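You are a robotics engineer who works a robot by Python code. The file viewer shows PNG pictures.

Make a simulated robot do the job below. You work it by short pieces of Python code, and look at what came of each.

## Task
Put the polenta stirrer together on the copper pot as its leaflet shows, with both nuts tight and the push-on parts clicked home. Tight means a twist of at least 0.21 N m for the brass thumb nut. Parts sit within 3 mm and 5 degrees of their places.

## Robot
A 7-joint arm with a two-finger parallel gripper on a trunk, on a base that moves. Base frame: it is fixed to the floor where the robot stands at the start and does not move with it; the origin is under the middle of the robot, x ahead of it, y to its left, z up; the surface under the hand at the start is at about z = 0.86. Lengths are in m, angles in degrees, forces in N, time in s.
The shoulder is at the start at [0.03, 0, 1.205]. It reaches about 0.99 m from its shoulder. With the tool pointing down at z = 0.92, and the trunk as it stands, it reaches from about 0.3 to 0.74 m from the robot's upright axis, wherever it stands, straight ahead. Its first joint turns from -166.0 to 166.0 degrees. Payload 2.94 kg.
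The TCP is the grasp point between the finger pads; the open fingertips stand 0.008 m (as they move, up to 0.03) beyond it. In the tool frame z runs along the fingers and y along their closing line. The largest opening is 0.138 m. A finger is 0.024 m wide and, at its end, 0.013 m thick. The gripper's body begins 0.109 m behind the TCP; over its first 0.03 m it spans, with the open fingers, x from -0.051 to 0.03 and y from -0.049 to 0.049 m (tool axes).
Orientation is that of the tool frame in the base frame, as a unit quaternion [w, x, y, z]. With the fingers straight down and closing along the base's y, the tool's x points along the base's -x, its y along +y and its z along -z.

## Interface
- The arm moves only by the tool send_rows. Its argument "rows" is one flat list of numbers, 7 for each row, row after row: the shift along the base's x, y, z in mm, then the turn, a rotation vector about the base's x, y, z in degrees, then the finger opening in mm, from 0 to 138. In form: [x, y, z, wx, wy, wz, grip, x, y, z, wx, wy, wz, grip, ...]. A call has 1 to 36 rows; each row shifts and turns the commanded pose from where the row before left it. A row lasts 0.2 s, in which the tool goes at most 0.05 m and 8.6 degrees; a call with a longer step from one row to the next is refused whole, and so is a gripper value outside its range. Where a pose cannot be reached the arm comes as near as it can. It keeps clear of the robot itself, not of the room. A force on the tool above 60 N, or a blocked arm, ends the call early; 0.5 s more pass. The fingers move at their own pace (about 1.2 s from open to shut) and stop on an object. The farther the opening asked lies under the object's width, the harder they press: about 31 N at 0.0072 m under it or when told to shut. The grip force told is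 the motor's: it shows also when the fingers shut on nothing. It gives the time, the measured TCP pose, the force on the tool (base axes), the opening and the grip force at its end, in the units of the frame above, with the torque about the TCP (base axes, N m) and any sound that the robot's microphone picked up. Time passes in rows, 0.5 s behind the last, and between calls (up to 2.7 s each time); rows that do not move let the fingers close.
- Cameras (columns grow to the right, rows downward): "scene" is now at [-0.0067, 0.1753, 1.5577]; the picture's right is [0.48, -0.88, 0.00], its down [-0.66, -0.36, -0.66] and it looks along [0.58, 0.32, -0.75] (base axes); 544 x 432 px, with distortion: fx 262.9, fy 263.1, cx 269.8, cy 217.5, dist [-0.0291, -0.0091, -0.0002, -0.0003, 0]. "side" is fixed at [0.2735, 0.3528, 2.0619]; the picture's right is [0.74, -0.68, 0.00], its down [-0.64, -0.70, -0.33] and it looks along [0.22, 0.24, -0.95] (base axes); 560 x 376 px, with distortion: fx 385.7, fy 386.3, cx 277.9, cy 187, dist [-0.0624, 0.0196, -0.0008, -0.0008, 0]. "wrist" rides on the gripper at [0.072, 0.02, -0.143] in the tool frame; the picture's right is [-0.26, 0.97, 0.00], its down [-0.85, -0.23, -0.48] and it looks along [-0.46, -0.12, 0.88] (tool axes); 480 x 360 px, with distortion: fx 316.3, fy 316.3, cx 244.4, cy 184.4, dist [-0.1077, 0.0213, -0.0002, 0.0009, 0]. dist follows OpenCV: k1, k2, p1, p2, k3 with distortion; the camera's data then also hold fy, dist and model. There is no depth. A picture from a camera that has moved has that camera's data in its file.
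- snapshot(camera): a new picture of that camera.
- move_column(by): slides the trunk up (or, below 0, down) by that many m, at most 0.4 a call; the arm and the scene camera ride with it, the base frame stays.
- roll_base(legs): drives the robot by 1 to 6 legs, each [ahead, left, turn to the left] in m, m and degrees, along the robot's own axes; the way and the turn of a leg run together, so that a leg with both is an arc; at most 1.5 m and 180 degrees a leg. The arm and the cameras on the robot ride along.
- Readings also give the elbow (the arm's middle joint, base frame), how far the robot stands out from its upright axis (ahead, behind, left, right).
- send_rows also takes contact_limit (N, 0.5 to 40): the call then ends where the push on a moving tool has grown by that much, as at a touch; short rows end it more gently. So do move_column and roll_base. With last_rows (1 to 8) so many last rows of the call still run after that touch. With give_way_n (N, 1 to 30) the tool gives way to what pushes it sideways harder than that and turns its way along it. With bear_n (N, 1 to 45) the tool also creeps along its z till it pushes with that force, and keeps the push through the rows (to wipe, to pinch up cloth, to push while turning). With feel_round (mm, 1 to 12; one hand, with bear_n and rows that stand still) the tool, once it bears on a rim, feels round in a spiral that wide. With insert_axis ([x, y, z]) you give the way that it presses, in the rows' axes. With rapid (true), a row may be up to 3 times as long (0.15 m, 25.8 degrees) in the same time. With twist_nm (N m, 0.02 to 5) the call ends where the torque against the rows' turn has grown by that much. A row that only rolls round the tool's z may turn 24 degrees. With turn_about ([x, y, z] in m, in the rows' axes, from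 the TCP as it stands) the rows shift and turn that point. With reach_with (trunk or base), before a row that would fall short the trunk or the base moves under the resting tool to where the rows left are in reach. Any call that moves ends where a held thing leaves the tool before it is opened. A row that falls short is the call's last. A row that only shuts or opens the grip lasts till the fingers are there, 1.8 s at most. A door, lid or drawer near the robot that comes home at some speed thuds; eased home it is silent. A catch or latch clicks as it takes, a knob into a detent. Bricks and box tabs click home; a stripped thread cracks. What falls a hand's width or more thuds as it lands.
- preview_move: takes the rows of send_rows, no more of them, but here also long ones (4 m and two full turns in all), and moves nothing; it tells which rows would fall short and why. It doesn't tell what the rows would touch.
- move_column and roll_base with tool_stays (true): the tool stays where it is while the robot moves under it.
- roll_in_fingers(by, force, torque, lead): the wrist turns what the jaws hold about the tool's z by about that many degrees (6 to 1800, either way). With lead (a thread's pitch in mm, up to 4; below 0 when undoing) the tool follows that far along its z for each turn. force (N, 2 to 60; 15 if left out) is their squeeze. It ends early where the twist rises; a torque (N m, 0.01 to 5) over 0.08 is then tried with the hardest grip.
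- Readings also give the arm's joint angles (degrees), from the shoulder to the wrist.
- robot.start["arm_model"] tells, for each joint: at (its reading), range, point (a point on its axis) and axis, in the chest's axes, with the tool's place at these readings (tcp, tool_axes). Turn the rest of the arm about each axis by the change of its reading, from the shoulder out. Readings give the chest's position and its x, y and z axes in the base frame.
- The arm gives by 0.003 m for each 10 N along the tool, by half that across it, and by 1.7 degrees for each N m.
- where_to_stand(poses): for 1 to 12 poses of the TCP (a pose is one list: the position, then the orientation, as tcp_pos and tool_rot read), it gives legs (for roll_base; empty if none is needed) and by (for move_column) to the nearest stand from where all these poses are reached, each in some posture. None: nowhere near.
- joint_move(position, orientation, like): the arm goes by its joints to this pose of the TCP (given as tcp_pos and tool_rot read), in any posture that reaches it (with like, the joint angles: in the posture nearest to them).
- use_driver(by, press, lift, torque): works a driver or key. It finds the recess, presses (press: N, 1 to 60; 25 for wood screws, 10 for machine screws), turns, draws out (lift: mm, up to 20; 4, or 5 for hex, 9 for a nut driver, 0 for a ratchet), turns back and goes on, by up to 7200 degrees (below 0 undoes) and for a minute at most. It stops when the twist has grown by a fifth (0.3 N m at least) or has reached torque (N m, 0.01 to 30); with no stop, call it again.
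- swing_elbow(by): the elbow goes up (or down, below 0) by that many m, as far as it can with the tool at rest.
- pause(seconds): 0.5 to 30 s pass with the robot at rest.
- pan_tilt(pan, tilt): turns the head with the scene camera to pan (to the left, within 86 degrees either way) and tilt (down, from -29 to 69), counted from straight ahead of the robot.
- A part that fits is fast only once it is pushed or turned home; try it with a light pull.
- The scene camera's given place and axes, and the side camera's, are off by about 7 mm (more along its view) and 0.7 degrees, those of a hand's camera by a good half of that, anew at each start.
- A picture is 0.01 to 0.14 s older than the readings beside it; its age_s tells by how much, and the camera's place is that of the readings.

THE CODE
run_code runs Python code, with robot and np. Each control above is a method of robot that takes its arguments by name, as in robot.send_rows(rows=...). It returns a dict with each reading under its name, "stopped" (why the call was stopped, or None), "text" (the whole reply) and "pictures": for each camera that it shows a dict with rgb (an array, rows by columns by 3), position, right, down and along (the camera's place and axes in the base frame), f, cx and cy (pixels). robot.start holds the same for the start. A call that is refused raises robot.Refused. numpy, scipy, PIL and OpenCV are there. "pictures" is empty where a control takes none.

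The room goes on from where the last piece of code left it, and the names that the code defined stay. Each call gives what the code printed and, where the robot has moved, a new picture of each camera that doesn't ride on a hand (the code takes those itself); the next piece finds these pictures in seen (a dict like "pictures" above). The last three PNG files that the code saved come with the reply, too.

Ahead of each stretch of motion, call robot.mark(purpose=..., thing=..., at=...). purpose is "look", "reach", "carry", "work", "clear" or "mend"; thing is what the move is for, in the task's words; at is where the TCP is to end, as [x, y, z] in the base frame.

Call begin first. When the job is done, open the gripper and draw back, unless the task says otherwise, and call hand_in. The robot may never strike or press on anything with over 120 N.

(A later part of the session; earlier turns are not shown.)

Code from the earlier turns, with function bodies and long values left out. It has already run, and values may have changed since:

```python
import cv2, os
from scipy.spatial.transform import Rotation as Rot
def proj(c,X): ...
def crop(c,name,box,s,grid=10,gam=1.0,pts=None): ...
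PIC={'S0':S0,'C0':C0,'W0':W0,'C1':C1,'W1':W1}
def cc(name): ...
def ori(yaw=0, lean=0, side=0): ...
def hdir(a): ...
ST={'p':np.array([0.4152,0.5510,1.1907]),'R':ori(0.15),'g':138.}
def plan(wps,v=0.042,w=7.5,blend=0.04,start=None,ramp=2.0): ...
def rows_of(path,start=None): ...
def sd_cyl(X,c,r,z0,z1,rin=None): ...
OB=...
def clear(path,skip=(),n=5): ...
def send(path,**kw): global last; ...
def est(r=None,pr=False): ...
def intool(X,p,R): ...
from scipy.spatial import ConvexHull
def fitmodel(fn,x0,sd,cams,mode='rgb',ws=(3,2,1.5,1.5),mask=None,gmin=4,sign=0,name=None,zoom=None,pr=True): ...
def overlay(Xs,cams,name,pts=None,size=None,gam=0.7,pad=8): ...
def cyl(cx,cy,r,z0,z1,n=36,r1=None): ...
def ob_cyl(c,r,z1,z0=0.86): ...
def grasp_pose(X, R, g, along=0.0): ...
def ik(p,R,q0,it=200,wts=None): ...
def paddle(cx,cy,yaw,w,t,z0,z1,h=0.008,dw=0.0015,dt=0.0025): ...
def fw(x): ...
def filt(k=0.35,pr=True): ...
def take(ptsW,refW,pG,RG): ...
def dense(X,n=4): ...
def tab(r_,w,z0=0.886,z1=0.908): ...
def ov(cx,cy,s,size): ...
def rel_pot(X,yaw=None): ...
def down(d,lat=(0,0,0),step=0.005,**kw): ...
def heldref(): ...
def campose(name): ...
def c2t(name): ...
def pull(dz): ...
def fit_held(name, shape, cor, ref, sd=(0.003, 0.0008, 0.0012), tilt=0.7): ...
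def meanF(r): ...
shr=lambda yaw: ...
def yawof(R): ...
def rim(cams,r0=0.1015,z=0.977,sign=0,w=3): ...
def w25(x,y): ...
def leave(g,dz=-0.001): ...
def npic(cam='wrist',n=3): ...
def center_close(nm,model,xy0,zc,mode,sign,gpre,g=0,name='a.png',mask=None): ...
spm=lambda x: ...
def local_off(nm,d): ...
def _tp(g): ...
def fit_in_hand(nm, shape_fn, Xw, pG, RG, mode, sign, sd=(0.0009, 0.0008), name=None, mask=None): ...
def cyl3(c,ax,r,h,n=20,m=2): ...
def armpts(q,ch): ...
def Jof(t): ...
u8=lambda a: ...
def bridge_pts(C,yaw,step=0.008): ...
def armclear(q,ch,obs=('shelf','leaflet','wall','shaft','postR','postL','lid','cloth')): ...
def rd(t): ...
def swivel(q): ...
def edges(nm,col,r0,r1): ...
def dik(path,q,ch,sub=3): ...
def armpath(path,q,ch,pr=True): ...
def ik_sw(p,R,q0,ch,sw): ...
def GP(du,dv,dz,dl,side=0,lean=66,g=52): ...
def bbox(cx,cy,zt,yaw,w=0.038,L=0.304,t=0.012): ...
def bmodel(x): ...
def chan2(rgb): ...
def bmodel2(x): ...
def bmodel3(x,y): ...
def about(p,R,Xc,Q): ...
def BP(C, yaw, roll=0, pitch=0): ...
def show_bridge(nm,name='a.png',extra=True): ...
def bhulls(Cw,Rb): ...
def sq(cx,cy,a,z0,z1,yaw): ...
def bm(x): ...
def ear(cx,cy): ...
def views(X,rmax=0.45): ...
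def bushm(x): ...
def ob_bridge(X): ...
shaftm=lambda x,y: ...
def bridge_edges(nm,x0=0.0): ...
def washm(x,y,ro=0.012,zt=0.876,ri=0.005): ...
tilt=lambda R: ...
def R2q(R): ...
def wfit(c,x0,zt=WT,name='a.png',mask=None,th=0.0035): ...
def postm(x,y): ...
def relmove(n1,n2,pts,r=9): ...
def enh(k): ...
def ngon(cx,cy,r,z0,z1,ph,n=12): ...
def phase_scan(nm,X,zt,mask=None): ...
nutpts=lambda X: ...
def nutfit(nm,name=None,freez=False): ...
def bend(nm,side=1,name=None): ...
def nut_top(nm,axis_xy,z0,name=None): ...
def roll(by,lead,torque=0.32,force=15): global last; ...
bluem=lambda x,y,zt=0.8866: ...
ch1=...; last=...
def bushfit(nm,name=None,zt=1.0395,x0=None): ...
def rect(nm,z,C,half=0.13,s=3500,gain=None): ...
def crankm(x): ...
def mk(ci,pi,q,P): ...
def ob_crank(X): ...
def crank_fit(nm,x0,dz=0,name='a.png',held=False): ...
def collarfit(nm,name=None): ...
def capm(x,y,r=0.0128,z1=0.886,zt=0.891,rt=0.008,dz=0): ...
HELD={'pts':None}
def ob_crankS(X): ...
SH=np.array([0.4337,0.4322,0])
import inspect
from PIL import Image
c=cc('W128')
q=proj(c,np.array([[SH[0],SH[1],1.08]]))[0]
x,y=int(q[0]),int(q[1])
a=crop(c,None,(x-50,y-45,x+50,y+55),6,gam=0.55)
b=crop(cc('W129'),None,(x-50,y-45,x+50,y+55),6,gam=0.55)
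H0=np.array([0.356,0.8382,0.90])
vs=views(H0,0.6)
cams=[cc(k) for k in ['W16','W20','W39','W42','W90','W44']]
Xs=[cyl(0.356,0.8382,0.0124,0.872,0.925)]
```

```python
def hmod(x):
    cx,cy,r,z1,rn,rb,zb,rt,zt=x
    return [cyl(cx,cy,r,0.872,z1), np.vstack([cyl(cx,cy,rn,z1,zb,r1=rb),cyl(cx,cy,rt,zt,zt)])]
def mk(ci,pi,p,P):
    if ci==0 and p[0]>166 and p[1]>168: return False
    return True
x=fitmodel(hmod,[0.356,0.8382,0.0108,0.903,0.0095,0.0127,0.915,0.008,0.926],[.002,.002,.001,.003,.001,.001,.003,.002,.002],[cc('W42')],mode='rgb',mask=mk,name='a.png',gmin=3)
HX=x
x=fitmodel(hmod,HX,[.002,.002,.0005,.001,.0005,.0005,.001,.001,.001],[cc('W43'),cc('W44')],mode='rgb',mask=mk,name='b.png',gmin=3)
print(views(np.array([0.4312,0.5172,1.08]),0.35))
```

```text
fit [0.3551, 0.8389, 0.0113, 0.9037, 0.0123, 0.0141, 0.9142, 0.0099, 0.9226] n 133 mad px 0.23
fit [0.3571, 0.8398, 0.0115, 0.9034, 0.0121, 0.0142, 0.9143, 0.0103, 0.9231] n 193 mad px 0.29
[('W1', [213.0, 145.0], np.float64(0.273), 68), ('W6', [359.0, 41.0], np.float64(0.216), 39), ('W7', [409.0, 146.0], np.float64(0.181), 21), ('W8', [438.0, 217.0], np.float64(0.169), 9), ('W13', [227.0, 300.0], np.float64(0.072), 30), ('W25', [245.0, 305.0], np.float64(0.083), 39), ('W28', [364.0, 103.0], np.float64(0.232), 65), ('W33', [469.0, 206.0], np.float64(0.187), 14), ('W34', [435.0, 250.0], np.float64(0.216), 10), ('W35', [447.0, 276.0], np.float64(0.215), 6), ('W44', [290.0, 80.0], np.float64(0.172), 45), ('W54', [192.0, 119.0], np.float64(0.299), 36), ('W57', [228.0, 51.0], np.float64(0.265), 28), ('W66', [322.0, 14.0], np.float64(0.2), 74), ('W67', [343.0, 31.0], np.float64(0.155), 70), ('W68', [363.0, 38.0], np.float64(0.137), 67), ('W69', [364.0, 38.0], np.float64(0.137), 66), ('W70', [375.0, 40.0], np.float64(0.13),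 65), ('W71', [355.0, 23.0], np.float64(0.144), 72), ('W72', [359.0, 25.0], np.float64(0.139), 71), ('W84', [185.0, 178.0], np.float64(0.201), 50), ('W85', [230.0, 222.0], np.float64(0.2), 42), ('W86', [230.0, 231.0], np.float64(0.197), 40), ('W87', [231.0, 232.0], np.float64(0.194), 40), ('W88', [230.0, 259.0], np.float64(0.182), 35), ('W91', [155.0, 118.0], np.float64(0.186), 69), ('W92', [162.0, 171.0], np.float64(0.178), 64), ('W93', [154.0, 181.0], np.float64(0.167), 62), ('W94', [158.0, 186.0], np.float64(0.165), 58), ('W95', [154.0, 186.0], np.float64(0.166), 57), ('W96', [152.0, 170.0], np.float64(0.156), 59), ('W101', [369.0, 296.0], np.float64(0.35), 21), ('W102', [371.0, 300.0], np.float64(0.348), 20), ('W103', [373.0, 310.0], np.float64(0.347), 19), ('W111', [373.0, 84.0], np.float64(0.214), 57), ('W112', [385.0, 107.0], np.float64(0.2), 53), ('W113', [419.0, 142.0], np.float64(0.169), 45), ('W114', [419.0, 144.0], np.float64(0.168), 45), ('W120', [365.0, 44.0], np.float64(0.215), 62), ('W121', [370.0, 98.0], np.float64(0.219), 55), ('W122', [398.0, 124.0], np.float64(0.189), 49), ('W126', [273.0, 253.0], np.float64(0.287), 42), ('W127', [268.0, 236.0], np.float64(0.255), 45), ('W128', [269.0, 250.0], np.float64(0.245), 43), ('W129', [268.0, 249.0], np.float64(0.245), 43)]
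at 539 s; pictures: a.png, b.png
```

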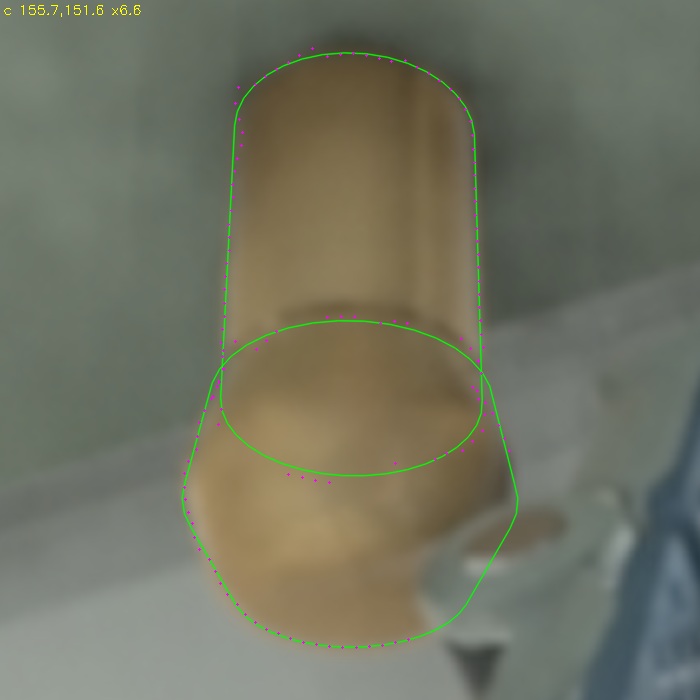

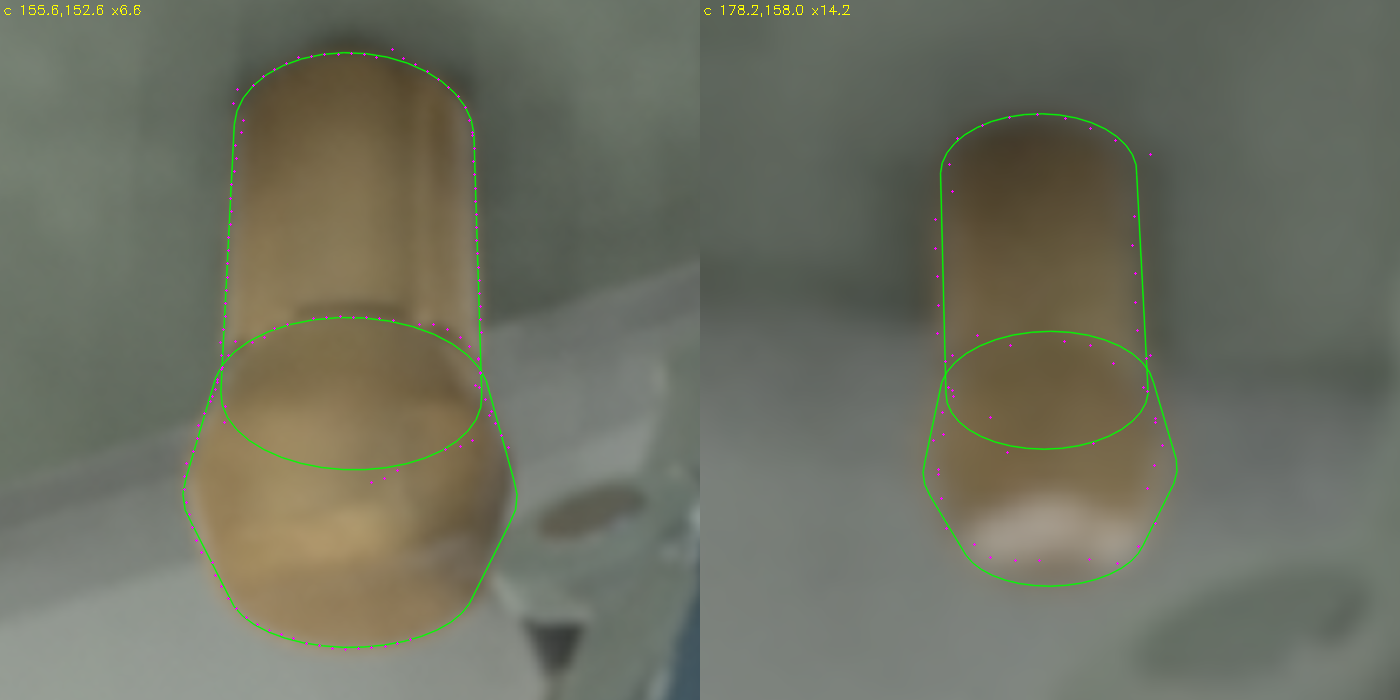

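```python
HP=np.array([0.3558,0.8388])
print(list(OB.keys()))
heldcap=dict(HELD); HELD.clear(); HELD['pts']=None
OB['bcap']=ob_cyl(np.r_[SH[:2]],0.012,1.099,1.078)
OB['handle']=lambda X:np.minimum(sd_cyl(X,HP,0.011,0.872,0.902),sd_cyl(X,HP,0.0138,0.905,0.925))
ST_=dict(ST); ST['g']=0
p_now,R_now=est(pr=True)
s0={'p':p_now+[0,0,-0.0003],'R':R_now,'g':38}
for yaw in (91,95,100):
    RG=ori(yaw,33); d=hdir(yaw)
    XG=np.r_[HP,0.8828]-0.0035*d
    pG=grasp_pose(XG,RG,25)
    pre=pG-0.035*d+[0,0,0.012]
    wps=[(s0['p']+[0,0.002,0.04],R_now,40,0.03),(np.array([0.40,0.60,1.165]),ori(yaw,18),42,0.08),(np.array([0.365,0.745,1.02]),ori(yaw,31),42,0.06),(pre,RG,42)]
    path=plan(wps,start=s0)
    print(yaw,len(path),clear(path[3:],n=8)); print('   grasp',clear([(pG,RG,42)],n=5),clear([(pG,RG,22)],n=3))
    armpath(path+[(pG,RG,42)],last['joint_angles'] if 'joint_angles' in last else None,ch1) if 'joint_angles' in last else print([k for k in last])
```

```text
['shelf', 'leaflet', 'wall', 'sill', 'mat', 'pot', 'postL', 'postR', 'shaft', 'handle', 'lid', 'cloth', 'redcap', 'spR2', 'tray', 'spL2', 'bridge', 'bushS', 'washR', 'washL', 'nutLs', 'nutRs', 'collar', 'crankS']
  est [0.435  0.4283 1.1147] vs cmd [ 0.4  0.4 -1.4] [-0.06  0.09 -0.01] cam-tcp [0.1 0.3 0.9]
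91 15 [('tray', 13.2, 'fing', 11), ('mat', 16.3, 'fing', 11), ('handle', 21.9, 'fing', 11), ('crankS', 32.3, 'fing', 0), ('bridge', 58.7, 'cam', 9), ('sill', 60.2, 'fing', 8), ('nutLs', 66.5, 'cam', 8), ('postL', 66.9, 'fing', 2)]
   grasp [('mat', 4.3, 'fing', 0), ('handle', 7.5, 'fing', 0), ('sill', 29.3, 'body', 0), ('wall', 32.5, 'fing', 0), ('tray', 33.4, 'fing', 0)] [('handle', -1.5, 'fing', 0), ('mat', 4.4, 'fing', 0), ('sill', 29.3, 'body', 0)]
['stopped', 'text', 'clock', 'tcp_pos', 'tool_rot', 'force', 'mean force', 'ft_torque', 'grip_width', 'gripper_force', 'joint angles', 'elbow', "joints allow a turn about the tool's z of", 'trunk travel left (down, up)', 'robot x, y, heading', 'stands out', 'chest position', 'chest axes', 'head pan, tilt', 'pictures']
95 15 [('tray', 14.8, 'fing', 11), ('mat', 16.3, 'fing', 11), ('handle', 21.9, 'fing', 11), ('crankS', 32.2, 'fing', 0), ('bridge', 44.5, 'cam', 9), ('nutLs', 55.1, 'cam', 8), ('washL', 59.7, 'cam', 9), ('sill', 62.1, 'fing', 8)]
   grasp [('mat', 4.3, 'fing', 0), ('handle', 7.5, 'fing', 0), ('sill', 32.6, 'body', 0), ('wall', 34.6, 'fing', 0), ('tray', 35.1, 'fing', 0)] [('handle', -1.5, 'fing', 0), ('mat', 4.4, 'fing', 0), ('sill', 32.6, 'body', 0)]
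['stopped', 'text', 'clock', 'tcp_pos', 'tool_rot', 'force', 'mean force', 'ft_torque', 'grip_width', 'gripper_force', 'joint angles', 'elbow', "joints allow a turn about the tool's z of", 'trunk travel left (down, up)', 'robot x, y, heading', 'stands out', 'chest position', 'chest axes', 'head pan, tilt', 'pictures']
100 15 [('tray', 12.6, 'fing', 11), ('mat', 16.3, 'fing', 11), ('handle', 21.9, 'fing', 11), ('bridge', 28.1, 'cam', 9), ('crankS', 32.0, 'fing', 0), ('nutLs', 41.5, 'cam', 9), ('washL', 44.8, 'cam', 9), ('postL', 49.6, 'cam', 8)]
   grasp [('mat', 4.3, 'fing', 0), ('handle', 7.5, 'fing', 0), ('sill', 28.2, 'body', 0), ('wall', 31.7, 'fing', 0), ('tray', 32.2, 'fing', 0)] [('handle', -1.5, 'fing', 0), ('mat', 4.4, 'fing', 0), ('sill', 28.2, 'body', 0)]
['stopped', 'text', 'clock', 'tcp_pos', 'tool_rot', 'force', 'mean force', 'ft_torque', 'grip_width', 'gripper_force', 'joint angles', 'elbow', "joints allow a turn about the tool's z of", 'trunk travel left (down, up)', 'robot x, y, heading', 'stands out', 'chest position', 'chest axes', 'head pan, tilt', 'pictures']
at 539 s; pictures: none, as the robot has not moved
```

```python
yaw=95; RG=ori(yaw,33); d=hdir(yaw)
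XG=np.r_[HP,0.8828]-0.0035*d; pG=grasp_pose(XG,RG,25); pre=pG-0.028*d+[0,0,0.014]
wps=[(s0['p']+[0,0.002,0.04],R_now,40,0.03),(np.array([0.40,0.60,1.165]),ori(yaw,18),42,0.08),(np.array([0.367,0.752,1.02]),ori(yaw,31),42,0.06),(pre,RG,42)]
path=plan(wps,start=s0,v=0.038)
print(len(path),clear(path,n=8))
q=last['joint angles']; chn=np.array(last['chest position'])
o=dik(path+[(pG,RG,42)],q,ch1)
for qq,e in o[::2]+[o[-1]]: print(np.round(qq),round(e,4))
qG=armpath(path+[(pG,RG,42)],q,ch1)
print(robot.preview_move(rows=rows_of([(s0['p'],R_now,38)]+path+[(pG,RG,42)]))['text'])
# place
pinP=np.array([0.4312,0.5172])
pP=pG+np.r_[pinP-HP,1.0655-0.872]
wp2=[(pG+[0,0,0.012]-0.002*d,RG,0,0.01),(pG+[0.004,-0.05,0.07],RG,0,0.04),(np.array([0.385,0.70,1.12]),RG,0,0.06),(pP+[0,0.03,0.05],RG,0,0.03),(pP+[0,0,0.036],RG,0)]
p2=plan(wp2,start={'p':pG,'R':RG,'g':22})
o=dik(p2+[(pP,RG,22)],qG,ch1)
for qq,e in o[::3]+[o[-1]]: print(np.round(qq),round(e,4))
print(clear([(pP,RG,22)],n=6), clear([(pP,RG,42)],n=6))
```

```text
16 [('bcap', 6.5, 'fing', 0), ('shaft', 14.2, 'fing', 0), ('crankS', 15.3, 'fing', 0), ('handle', 16.3, 'fing', 15), ('mat', 18.3, 'fing', 15), ('tray', 21.7, 'fing', 15), ('collar', 37.7, 'fing', 0), ('bridge', 46.7, 'cam', 13)]
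[   7.   17.    3.  103.    6.   62. -103.] 0.0
[  5.  14.   5. 102.   9.  66. -99.] 0.0
[  1.  13.   8. 104.  14.  64. -94.] 0.0
[ -3.  14.  12. 107.  19.  58. -91.] 0.0
[ -5.  18.  15. 111.  25.  48. -93.] 0.0
[ -6.  25.  19. 114.  33.  38. -97.] 0.0
[  -7.   34.   24.  115.   38.   27. -103.] 0.0
[  -6.   44.   27.  113.   41.   19. -109.] 0.0
[ -10.   49.   27.  110.   42.   16. -108.] 0.0
[ -10.   49.   27.  110.   42.   16. -108.] 0.0
  arm [(('wjoint', 'postL'), 77.1, 15), (('fore', 'postL'), 112.2, 16), (('wjoint', 'sill'), 145.9, 16), (('wjoint', 'lid'), 147.4, 15)] maxerr 0.0 q [ -10.   49.   27.  110.   42.   16. -108.] sw -20
every row is in reach
[ -10.   47.   27.  110.   41.   17. -107.] 0.0
[  -4.   31.   24.  115.   39.   30. -104.] 0.0
[   2.   19.   21.  112.   35.   49. -101.] 0.0
[  13.   18.   16.  106.   32.   62. -110.] 0.0
[  19.   21.   12.  103.   30.   68. -117.] 0.0
[  19.   24.   12.  105.   31.   63. -120.] 0.0
[('crankS', 5.1, 'fing', 0), ('bcap', 33.9, 'fing', 0), ('bridge', 37.2, 'fing', 0), ('nutLs', 40.7, 'fing', 0), ('shaft', 44.0, 'fing', 0), ('postL', 47.0, 'fing', 0)] [('crankS', 13.4, 'fing', 0), ('bcap', 36.3, 'fing', 0), ('bridge', 37.1, 'fing', 0), ('nutLs', 42.8, 'fing', 0), ('shaft', 46.3, 'fing', 0), ('postL', 49.5, 'fing', 0)]
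at 539 s; pictures: scene, side
```

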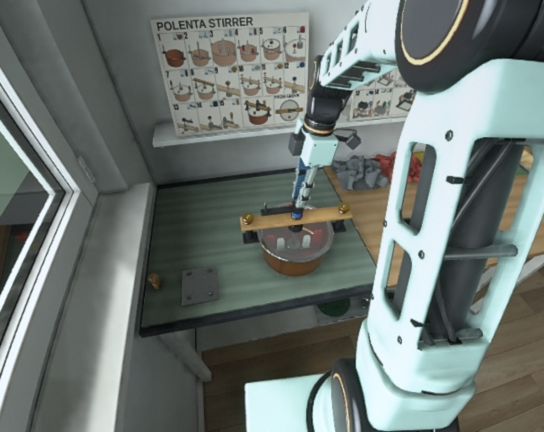

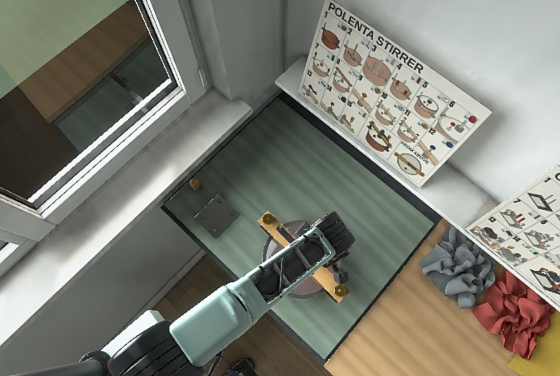

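```python
ST['g']=0
ST['p'],ST['R']=p_now.copy(),R_now
p0=s0['p']
robot.mark(purpose='clear',thing='black cap',at=np.round(path[2][0],4).tolist())
send([(p0,R_now,0),(p0,R_now,38)])
robot.mark(purpose='reach',thing='wooden handle',at=np.round(pG,4).tolist())
r=send(path)
filt(0.3)
nm,c=npic('wrist'); print(nm)
crop(c,'b.png',(0,0,480,360),2,grid=40,gam=0.7)
x=fitmodel(hmod,np.r_[HP,HX[2:]],[.002,.002,.0003,.001,.0005,.0005,.001,.001,.001],[c],mode='rgb',name='a.png',gmin=3)
```

```text
t 539.5 tcp [0.4351, 0.4264, 1.1152] err [ 0.1 -1.9  0.8] [ 0.08 -0.42  0.08] F [0.2, 0.5, 0.6] M [-0.01, 0.02, 0.0] w 0.0384 0.1 J [6.6, 17.6, 3.5, 103.6, 6.4, 59.9, -103.0] stop None
    ["joints allow a turn about the tool's z of: [320.0, -130.0]"]
t 543.0 tcp [0.3585, 0.7894, 0.9249] err [-1.5 -1.7  2.9] [-0.17 -0.36 -0.11] F [-0.5, -0.1, -0.5] M [0.0, 0.0, -0.02] w 0.0415 0.0 J [-5.8, 45.4, 28.8, 113.1, 39.4, 16.9, -107.6] stop None
    ["joints allow a turn about the tool's z of: [300.0, -160.0]"]
  est [0.3588 0.7898 0.9241] vs cmd [-1.2 -1.3  2.2] [-0.19 -0.31 -0.21] cam-tcp [ 0.5  0.9 -1.5]
W130
fit [0.3557, 0.836, 0.0099, 0.9028, 0.0111, 0.0132, 0.9126, 0.0104, 0.9227] n 137 mad px 0.23
at 543 s; pictures: scene, side, b.png, a.png
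```

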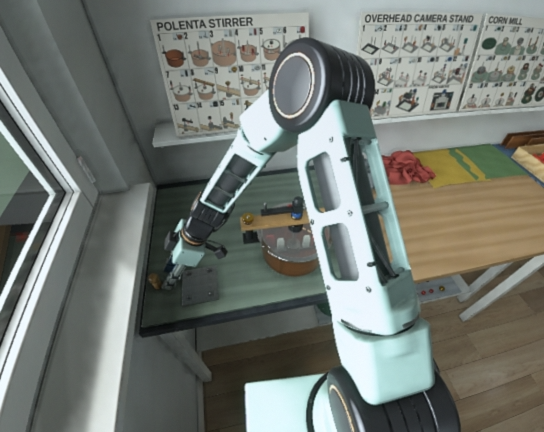

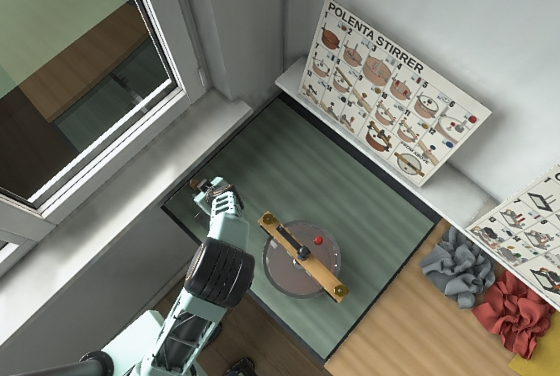

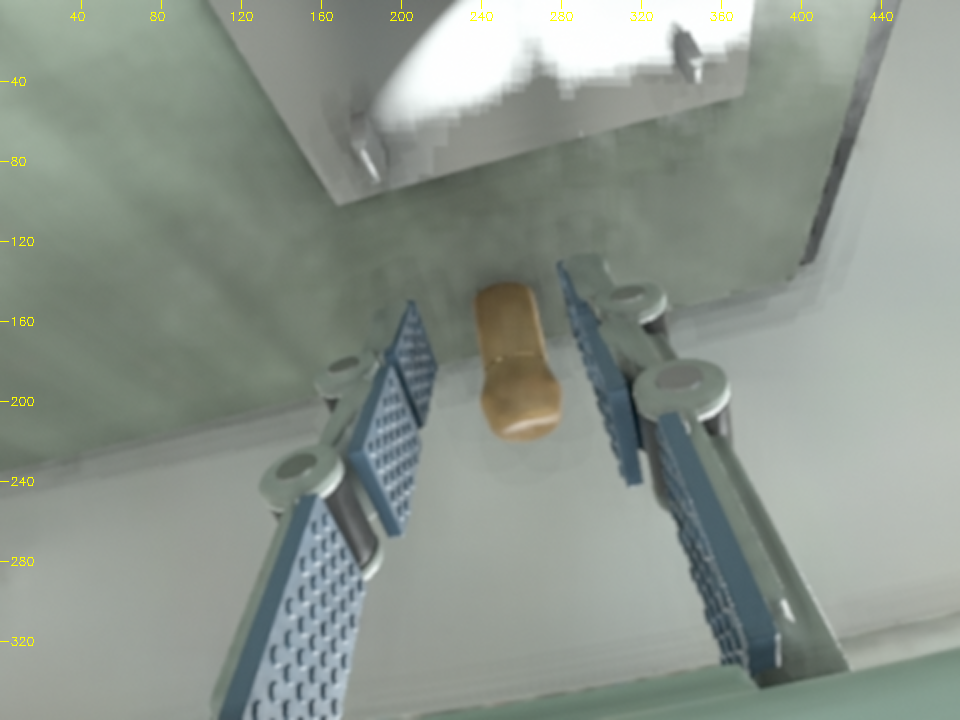

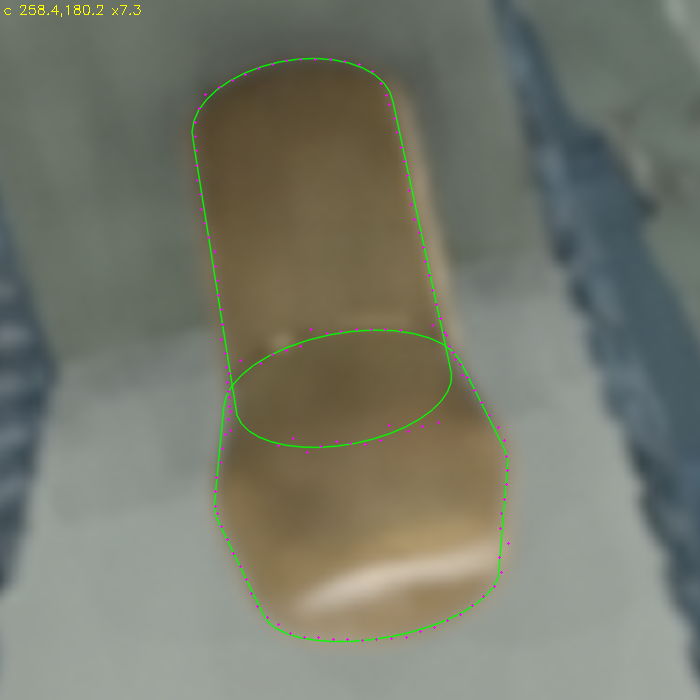

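```python
def mkh(ci,pi,p,P):
    return True
def hmod1(x):
    cx,cy,r,z1,rb,zb,rt,zt=x
    return [cyl(cx,cy,r,0.872,z1), np.vstack([cyl(cx,cy,r,z1,zb,r1=rb),cyl(cx,cy,rt,zt,zt)])]
def mko(cams,x,extra=None):
    from matplotlib.path import Path as _P
    return None
def outer_mask(fn,x,cams,extra=None):
    H=[[ (lambda q:q[ConvexHull(q).vertices].astype(np.float32))(proj(c,X)) for X in fn(x)] for c in cams]
    def m(ci,pi,p,P):
        for j,h in enumerate(H[ci]):
            if j!=pi and cv2.pointPolygonTest(h,(float(p[0]),float(p[1])),True)>-0.5: return False
        return extra(ci,pi,p,P) if extra else True
    return m
x0=[0.3555,0.837,0.011,0.902,0.0137,0.913,0.0100,0.923]
for k,ex in(('W130',None),('W42',mk),('W43',mk)):
    for mode in('red','yellow'):
        cams=[cc(k)]; xx=np.array(x0); 
        if k!='W130': xx[1]=0.8388
        x=fitmodel(hmod1,xx,[.003,.003,.001,.001,.001,.002,.001,.002],cams,mode=mode,sign=-1,mask=outer_mask(hmod1,xx,cams,ex),gmin=1.5,name='a.png' if k=='W130' and mode=='red' else ('b.png' if k=='W42' and mode=='red' else None))
print(PIC['W130']['rd'],PIC['W42']['rd'],PIC['W42']['st'])
```

```text
fit [0.3555, 0.8377, 0.0112, 0.9029, 0.0138, 0.9119, 0.0109, 0.922] n 103 mad px 0.06
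fit [0.3555, 0.8379, 0.0112, 0.9027, 0.0137, 0.9119, 0.0109, 0.9219] n 102 mad px 0.06
fit [0.355, 0.8387, 0.0112, 0.9019, 0.014, 0.9135, 0.0108, 0.9226] n 101 mad px 0.08
fit [0.355, 0.8388, 0.0112, 0.9018, 0.014, 0.9134, 0.0107, 0.9225] n 100 mad px 0.08
fit [0.357, 0.8397, 0.0113, 0.9022, 0.0142, 0.9134, 0.011, 0.9231] n 102 mad px 0.08
fit [0.3571, 0.8397, 0.0113, 0.9021, 0.0141, 0.9135, 0.0108, 0.9231] n 101 mad px 0.09
{'tcp_pos': [0.3585, 0.7894, 0.9249], 'tool_rot': [-0.193, 0.707, -0.648, -0.206], 'grip_width': 0.0415} {'tcp_pos': [0.3047, 0.837, 0.9321], 'tool_rot': [-0.199, 0.685, -0.672, -0.199], 'grip_width': 0.0316} {'p': array([0.3045, 0.8366, 0.9322]), 'R': array([[ 0.0156, -0.9998, -0.0078],
       [-0.8399, -0.0174,  0.5425],
       [-0.5425, -0.0019, -0.84  ]]), 'g': np.float64(31.0)}
at 543 s; pictures: a.png, b.png
```

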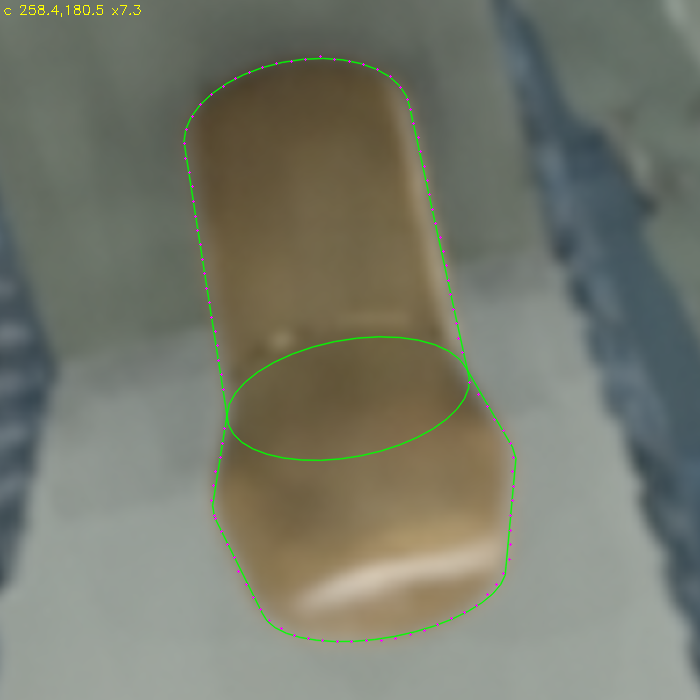

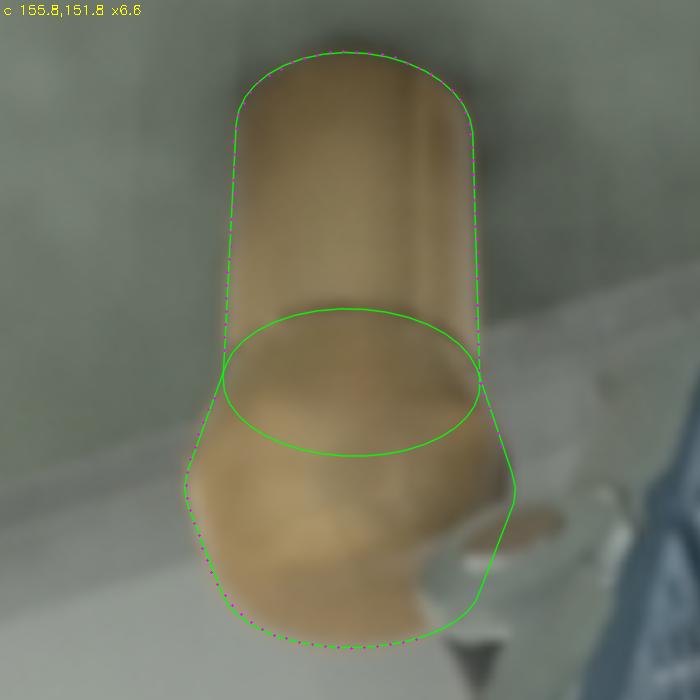

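```python
HP=np.array([0.3558,0.8387])
ST['p']=np.array([0.3593,0.7905,0.9235])
XG=np.r_[HP,0.8828]-0.004*d; pG=grasp_pose(XG,RG,25); print(pG)
path=plan([(pG,RG,38)],v=0.012)
print(len(path),clear(path,n=4))
robot.mark(purpose='reach',thing='wooden handle',at=np.round(pG,4).tolist())
r=send(path,contact_limit=8)
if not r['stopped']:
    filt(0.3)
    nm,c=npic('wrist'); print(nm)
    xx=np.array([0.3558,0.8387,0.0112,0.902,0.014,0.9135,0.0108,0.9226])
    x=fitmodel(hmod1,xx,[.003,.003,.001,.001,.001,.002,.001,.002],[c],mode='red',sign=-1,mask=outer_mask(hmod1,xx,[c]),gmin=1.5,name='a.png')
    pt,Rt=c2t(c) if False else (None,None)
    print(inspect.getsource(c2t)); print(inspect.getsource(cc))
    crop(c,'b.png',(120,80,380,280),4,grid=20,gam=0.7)
```

```text
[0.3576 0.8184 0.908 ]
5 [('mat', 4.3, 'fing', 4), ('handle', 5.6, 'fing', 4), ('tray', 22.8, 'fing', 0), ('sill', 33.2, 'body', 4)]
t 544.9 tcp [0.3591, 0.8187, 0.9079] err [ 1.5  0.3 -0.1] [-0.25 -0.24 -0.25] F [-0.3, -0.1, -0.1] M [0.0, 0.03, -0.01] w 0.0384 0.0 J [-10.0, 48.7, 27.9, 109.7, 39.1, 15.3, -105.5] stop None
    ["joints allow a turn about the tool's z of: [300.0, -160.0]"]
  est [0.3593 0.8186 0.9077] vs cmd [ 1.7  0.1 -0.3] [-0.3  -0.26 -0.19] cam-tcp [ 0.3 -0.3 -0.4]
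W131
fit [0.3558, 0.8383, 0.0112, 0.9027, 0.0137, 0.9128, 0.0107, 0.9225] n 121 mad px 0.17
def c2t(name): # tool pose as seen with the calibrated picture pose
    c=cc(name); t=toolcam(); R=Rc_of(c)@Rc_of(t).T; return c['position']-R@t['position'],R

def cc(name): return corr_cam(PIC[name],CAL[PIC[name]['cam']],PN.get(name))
at 545 s; pictures: scene, side, a.png, b.png
```

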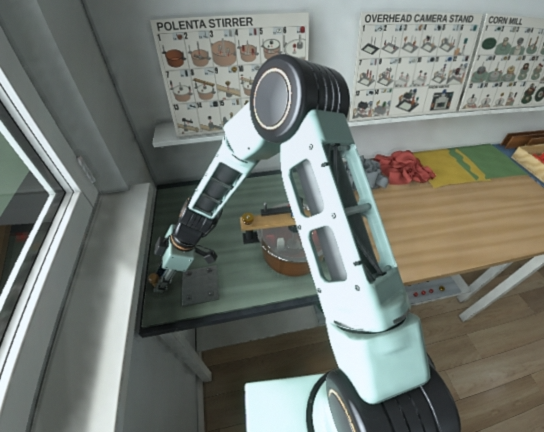

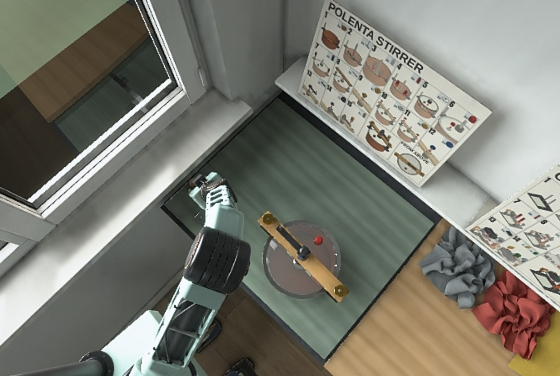

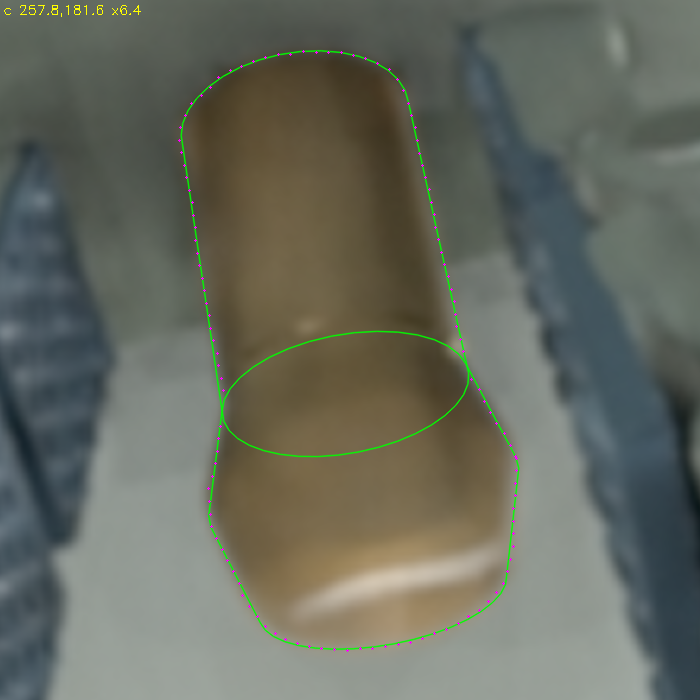

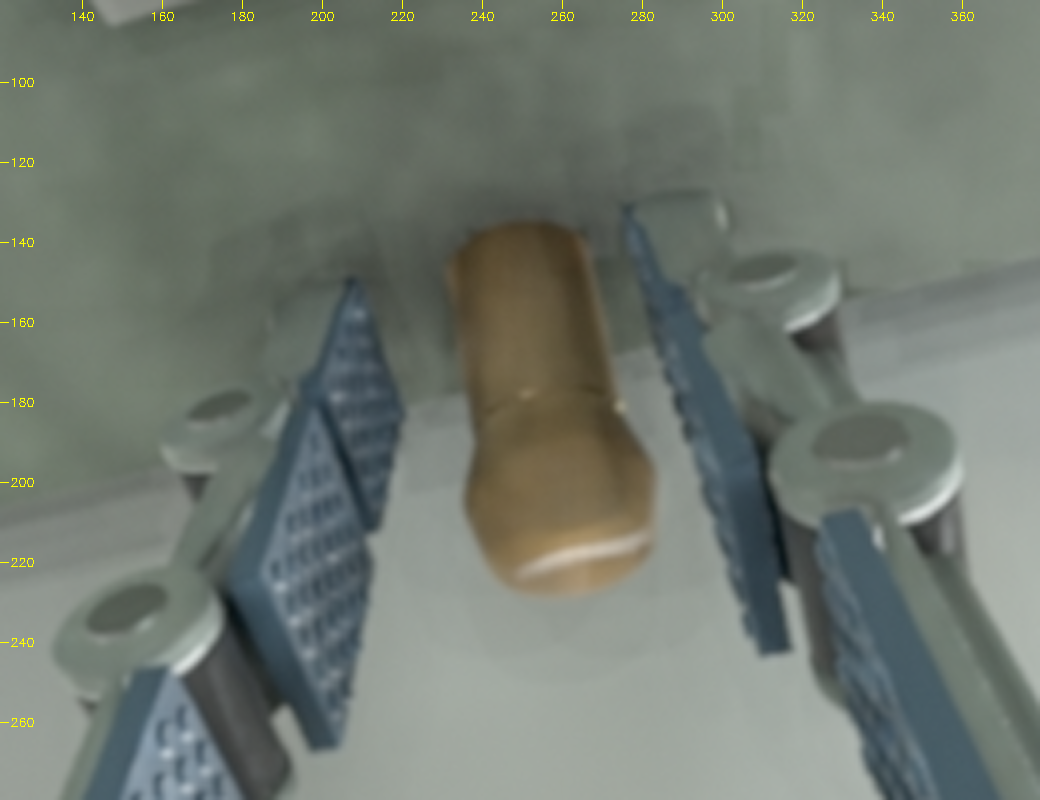

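```python
pt,Rt=c2t('W131'); hb=intool(np.array([[x[0],x[1],0.872]]),pt,Rt)[0]; print('handle bottom in tool',hb, 'mid', intool(np.array([[x[0],x[1],0.892]]),pt,Rt)[0])
off=intool(np.array([[x[0],x[1],0.892]]),pt,Rt)[0][1]
pc=ST['p']+ST['R'][:,1]*off
r=send([(pc,ST['R'],30),(pc,ST['R'],0)])
print(r['text'])
filt(0.3)
nm,c=npic('wrist'); print(nm)
def hmod2(x):
    cx,cy,ax,ay=x[:4]; dz=x[4]
    Xs=hmod1([0,0,0.0112,0.902,0.0139,0.9131,0.0108,0.9225]); Rm=Rot.from_rotvec(np.radians([ax,ay,0])).as_matrix()
    return [(X-[0,0,0.872])@Rm.T+[cx,cy,0.872+dz] for X in Xs]
xx=np.array([0.3558,0.8383,0,0,0])
xh=fitmodel(hmod2,xx,[.003,.003,2,2,1e-5],[c],mode='red',sign=-1,mask=outer_mask(hmod2,xx,[c]),gmin=1.5,name='a.png')
crop(c,'b.png',(120,80,380,280),4,grid=20,gam=0.7);
```

```text
handle bottom in tool [0.0021 0.002  0.0406] mid [-0.0087  0.0019  0.0238]
t 545.5 tcp [0.3569, 0.8179, 0.9091] err [ 0.7 -0.4  1.2] [-0.1  -0.3   0.02] F [-0.5, -0.5, -0.5] M [-0.04, -0.02, -0.01] w 0.0221 30.7 J [-9.7, 48.7, 28.2, 110.0, 39.1, 15.0, -105.7] stop None
    ["joints allow a turn about the tool's z of: [300.0, -160.0]"]
clock: 545.5
tcp_pos: [0.3569, 0.8179, 0.9091]
tool_rot: [-0.193, 0.708, -0.648, -0.206]
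force: [-0.5, -0.5, -0.5]
ft_torque: [-0.04, -0.02, -0.01]
grip_width: 0.0221
gripper_force: 30.7
joint angles: [-9.7, 48.7, 28.2, 110.0, 39.1, 15.0, -105.7]
elbow: [0.2632, 0.4871, 1.4226]
joints allow a turn about the tool's z of: [300.0, -160.0]
trunk travel left (down, up): [-0.426, 0.028]
robot x, y, heading: [-0.0484, 0.4254, -0.3]
stands out: [0.462, 0.283, 0.42, 0.283]
chest position: [-0.0499, 0.4279, 1.2043]
chest axes: [[1.0, -0.007, 0.0], [0.007, 1.0, 0.0], [0.0, 0.0, 1.0]]
head pan, tilt: [-6.1, 48.0]
  est [0.3582 0.8177 0.9087] vs cmd [ 2.  -0.6  0.8] [-0.08 -0.27 -0.03] cam-tcp [ 2.7 -0.5 -0.9]
W132
fit [0.359, 0.8391, -0.4218, -0.6394, 0.0] n 111 mad px 0.35
at 546 s; pictures: scene, side, a.png, b.png
```

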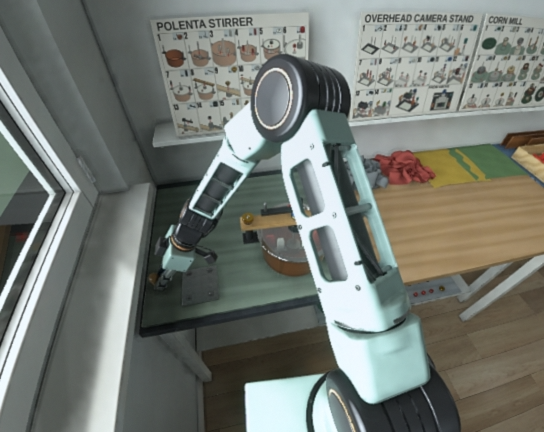

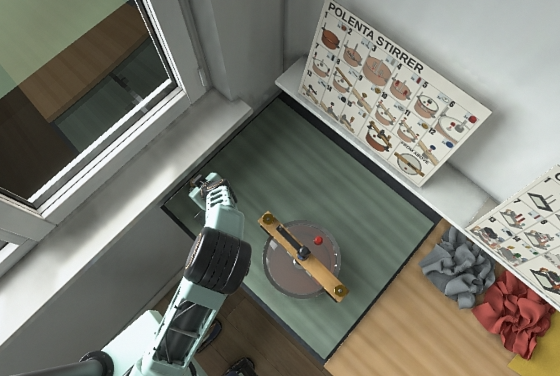

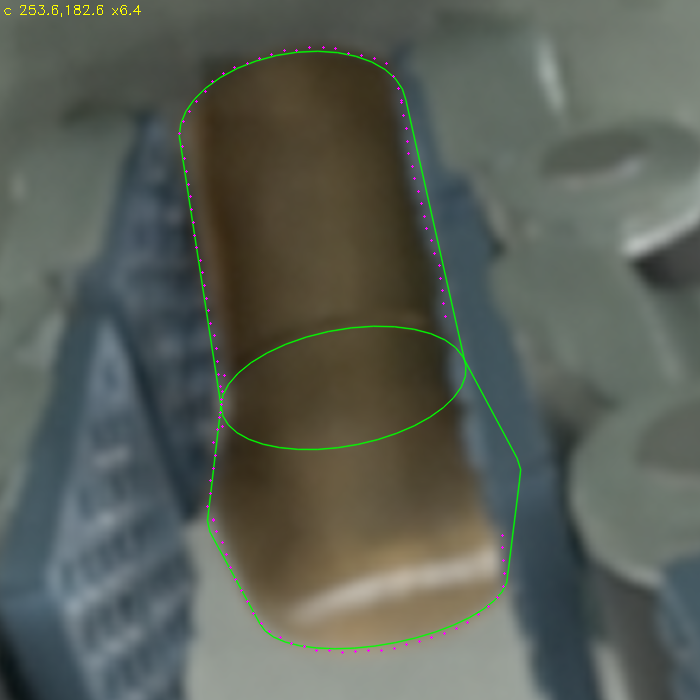

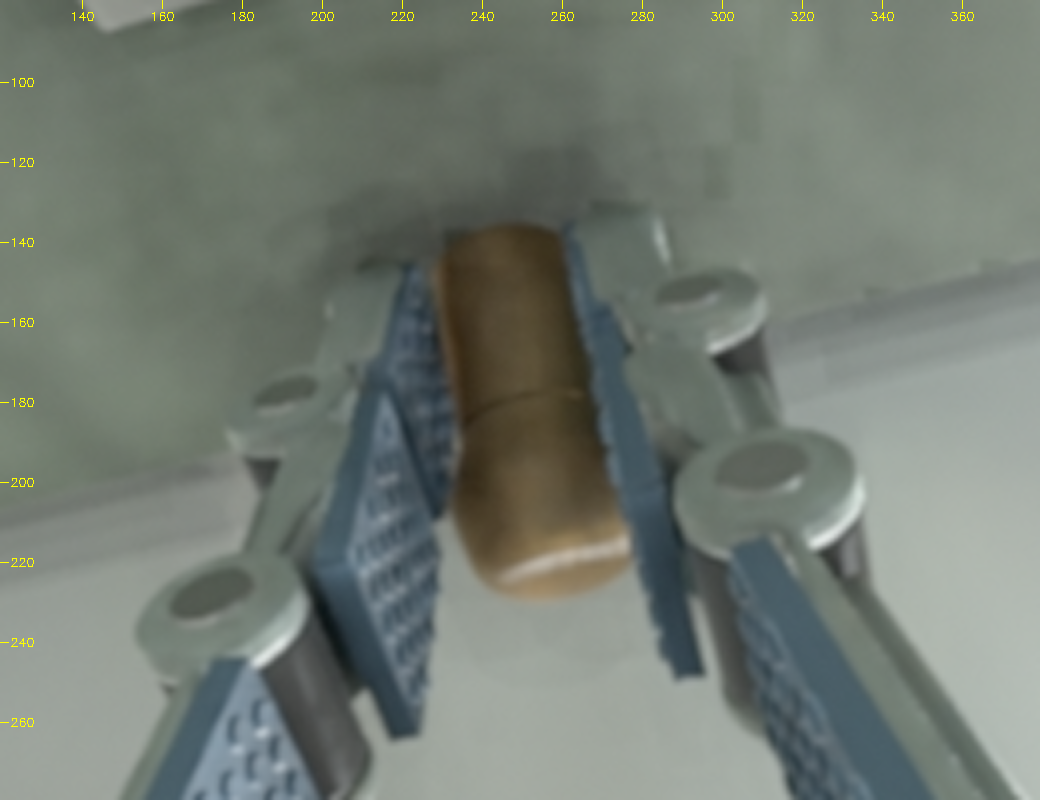

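```python
ex=lambda ci,pi,p,P: not (p[0]>256+(p[1]-135)*0.17 and 137<p[1]<216)
xh=fitmodel(hmod2,xh,[.003,.003,2,2,1e-5],[c],mode='red',sign=-1,mask=outer_mask(hmod2,xh,[c],ex),gmin=1.5)
pt,Rt=c2t('W132'); print('in tool',intool(np.array([[xh[0],xh[1],0.872]]),pt,Rt)[0])
xh0=fitmodel(hmod2,np.r_[xh[:2],0,0,0],[.003,.003,1e-3,1e-3,1e-5],[c],mode='red',sign=-1,mask=outer_mask(hmod2,xh,[c],ex),gmin=1.5)
print('in tool',intool(np.array([[xh0[0],xh0[1],0.872]]),pt,Rt)[0])
ks=['W111','W113','W114','W120','W121','W122']
overlay([cyl(0.4312,0.5172,0.004,1.0655,1.0955)],[cc(k) for k in ks],'a.png',pad=10,gam=0.7)
ks=['W91','W93','W96','W126','W127','W129']
overlay([cyl(0.4312,0.5172,0.004,1.0655,1.0955)],[cc(k) for k in ks],'b.png',pad=10,gam=0.7)
```

```text
fit [0.3587, 0.8388, -1.1661, -0.2496, 0.0] n 77 mad px 0.28
in tool [ 0.0017 -0.0007  0.042 ]
fit [0.3585, 0.8391, -0.0, -0.0, 0.0] n 78 mad px 0.27
in tool [ 0.0015 -0.0006  0.0422]
at 546 s; pictures: a.png, b.png
```

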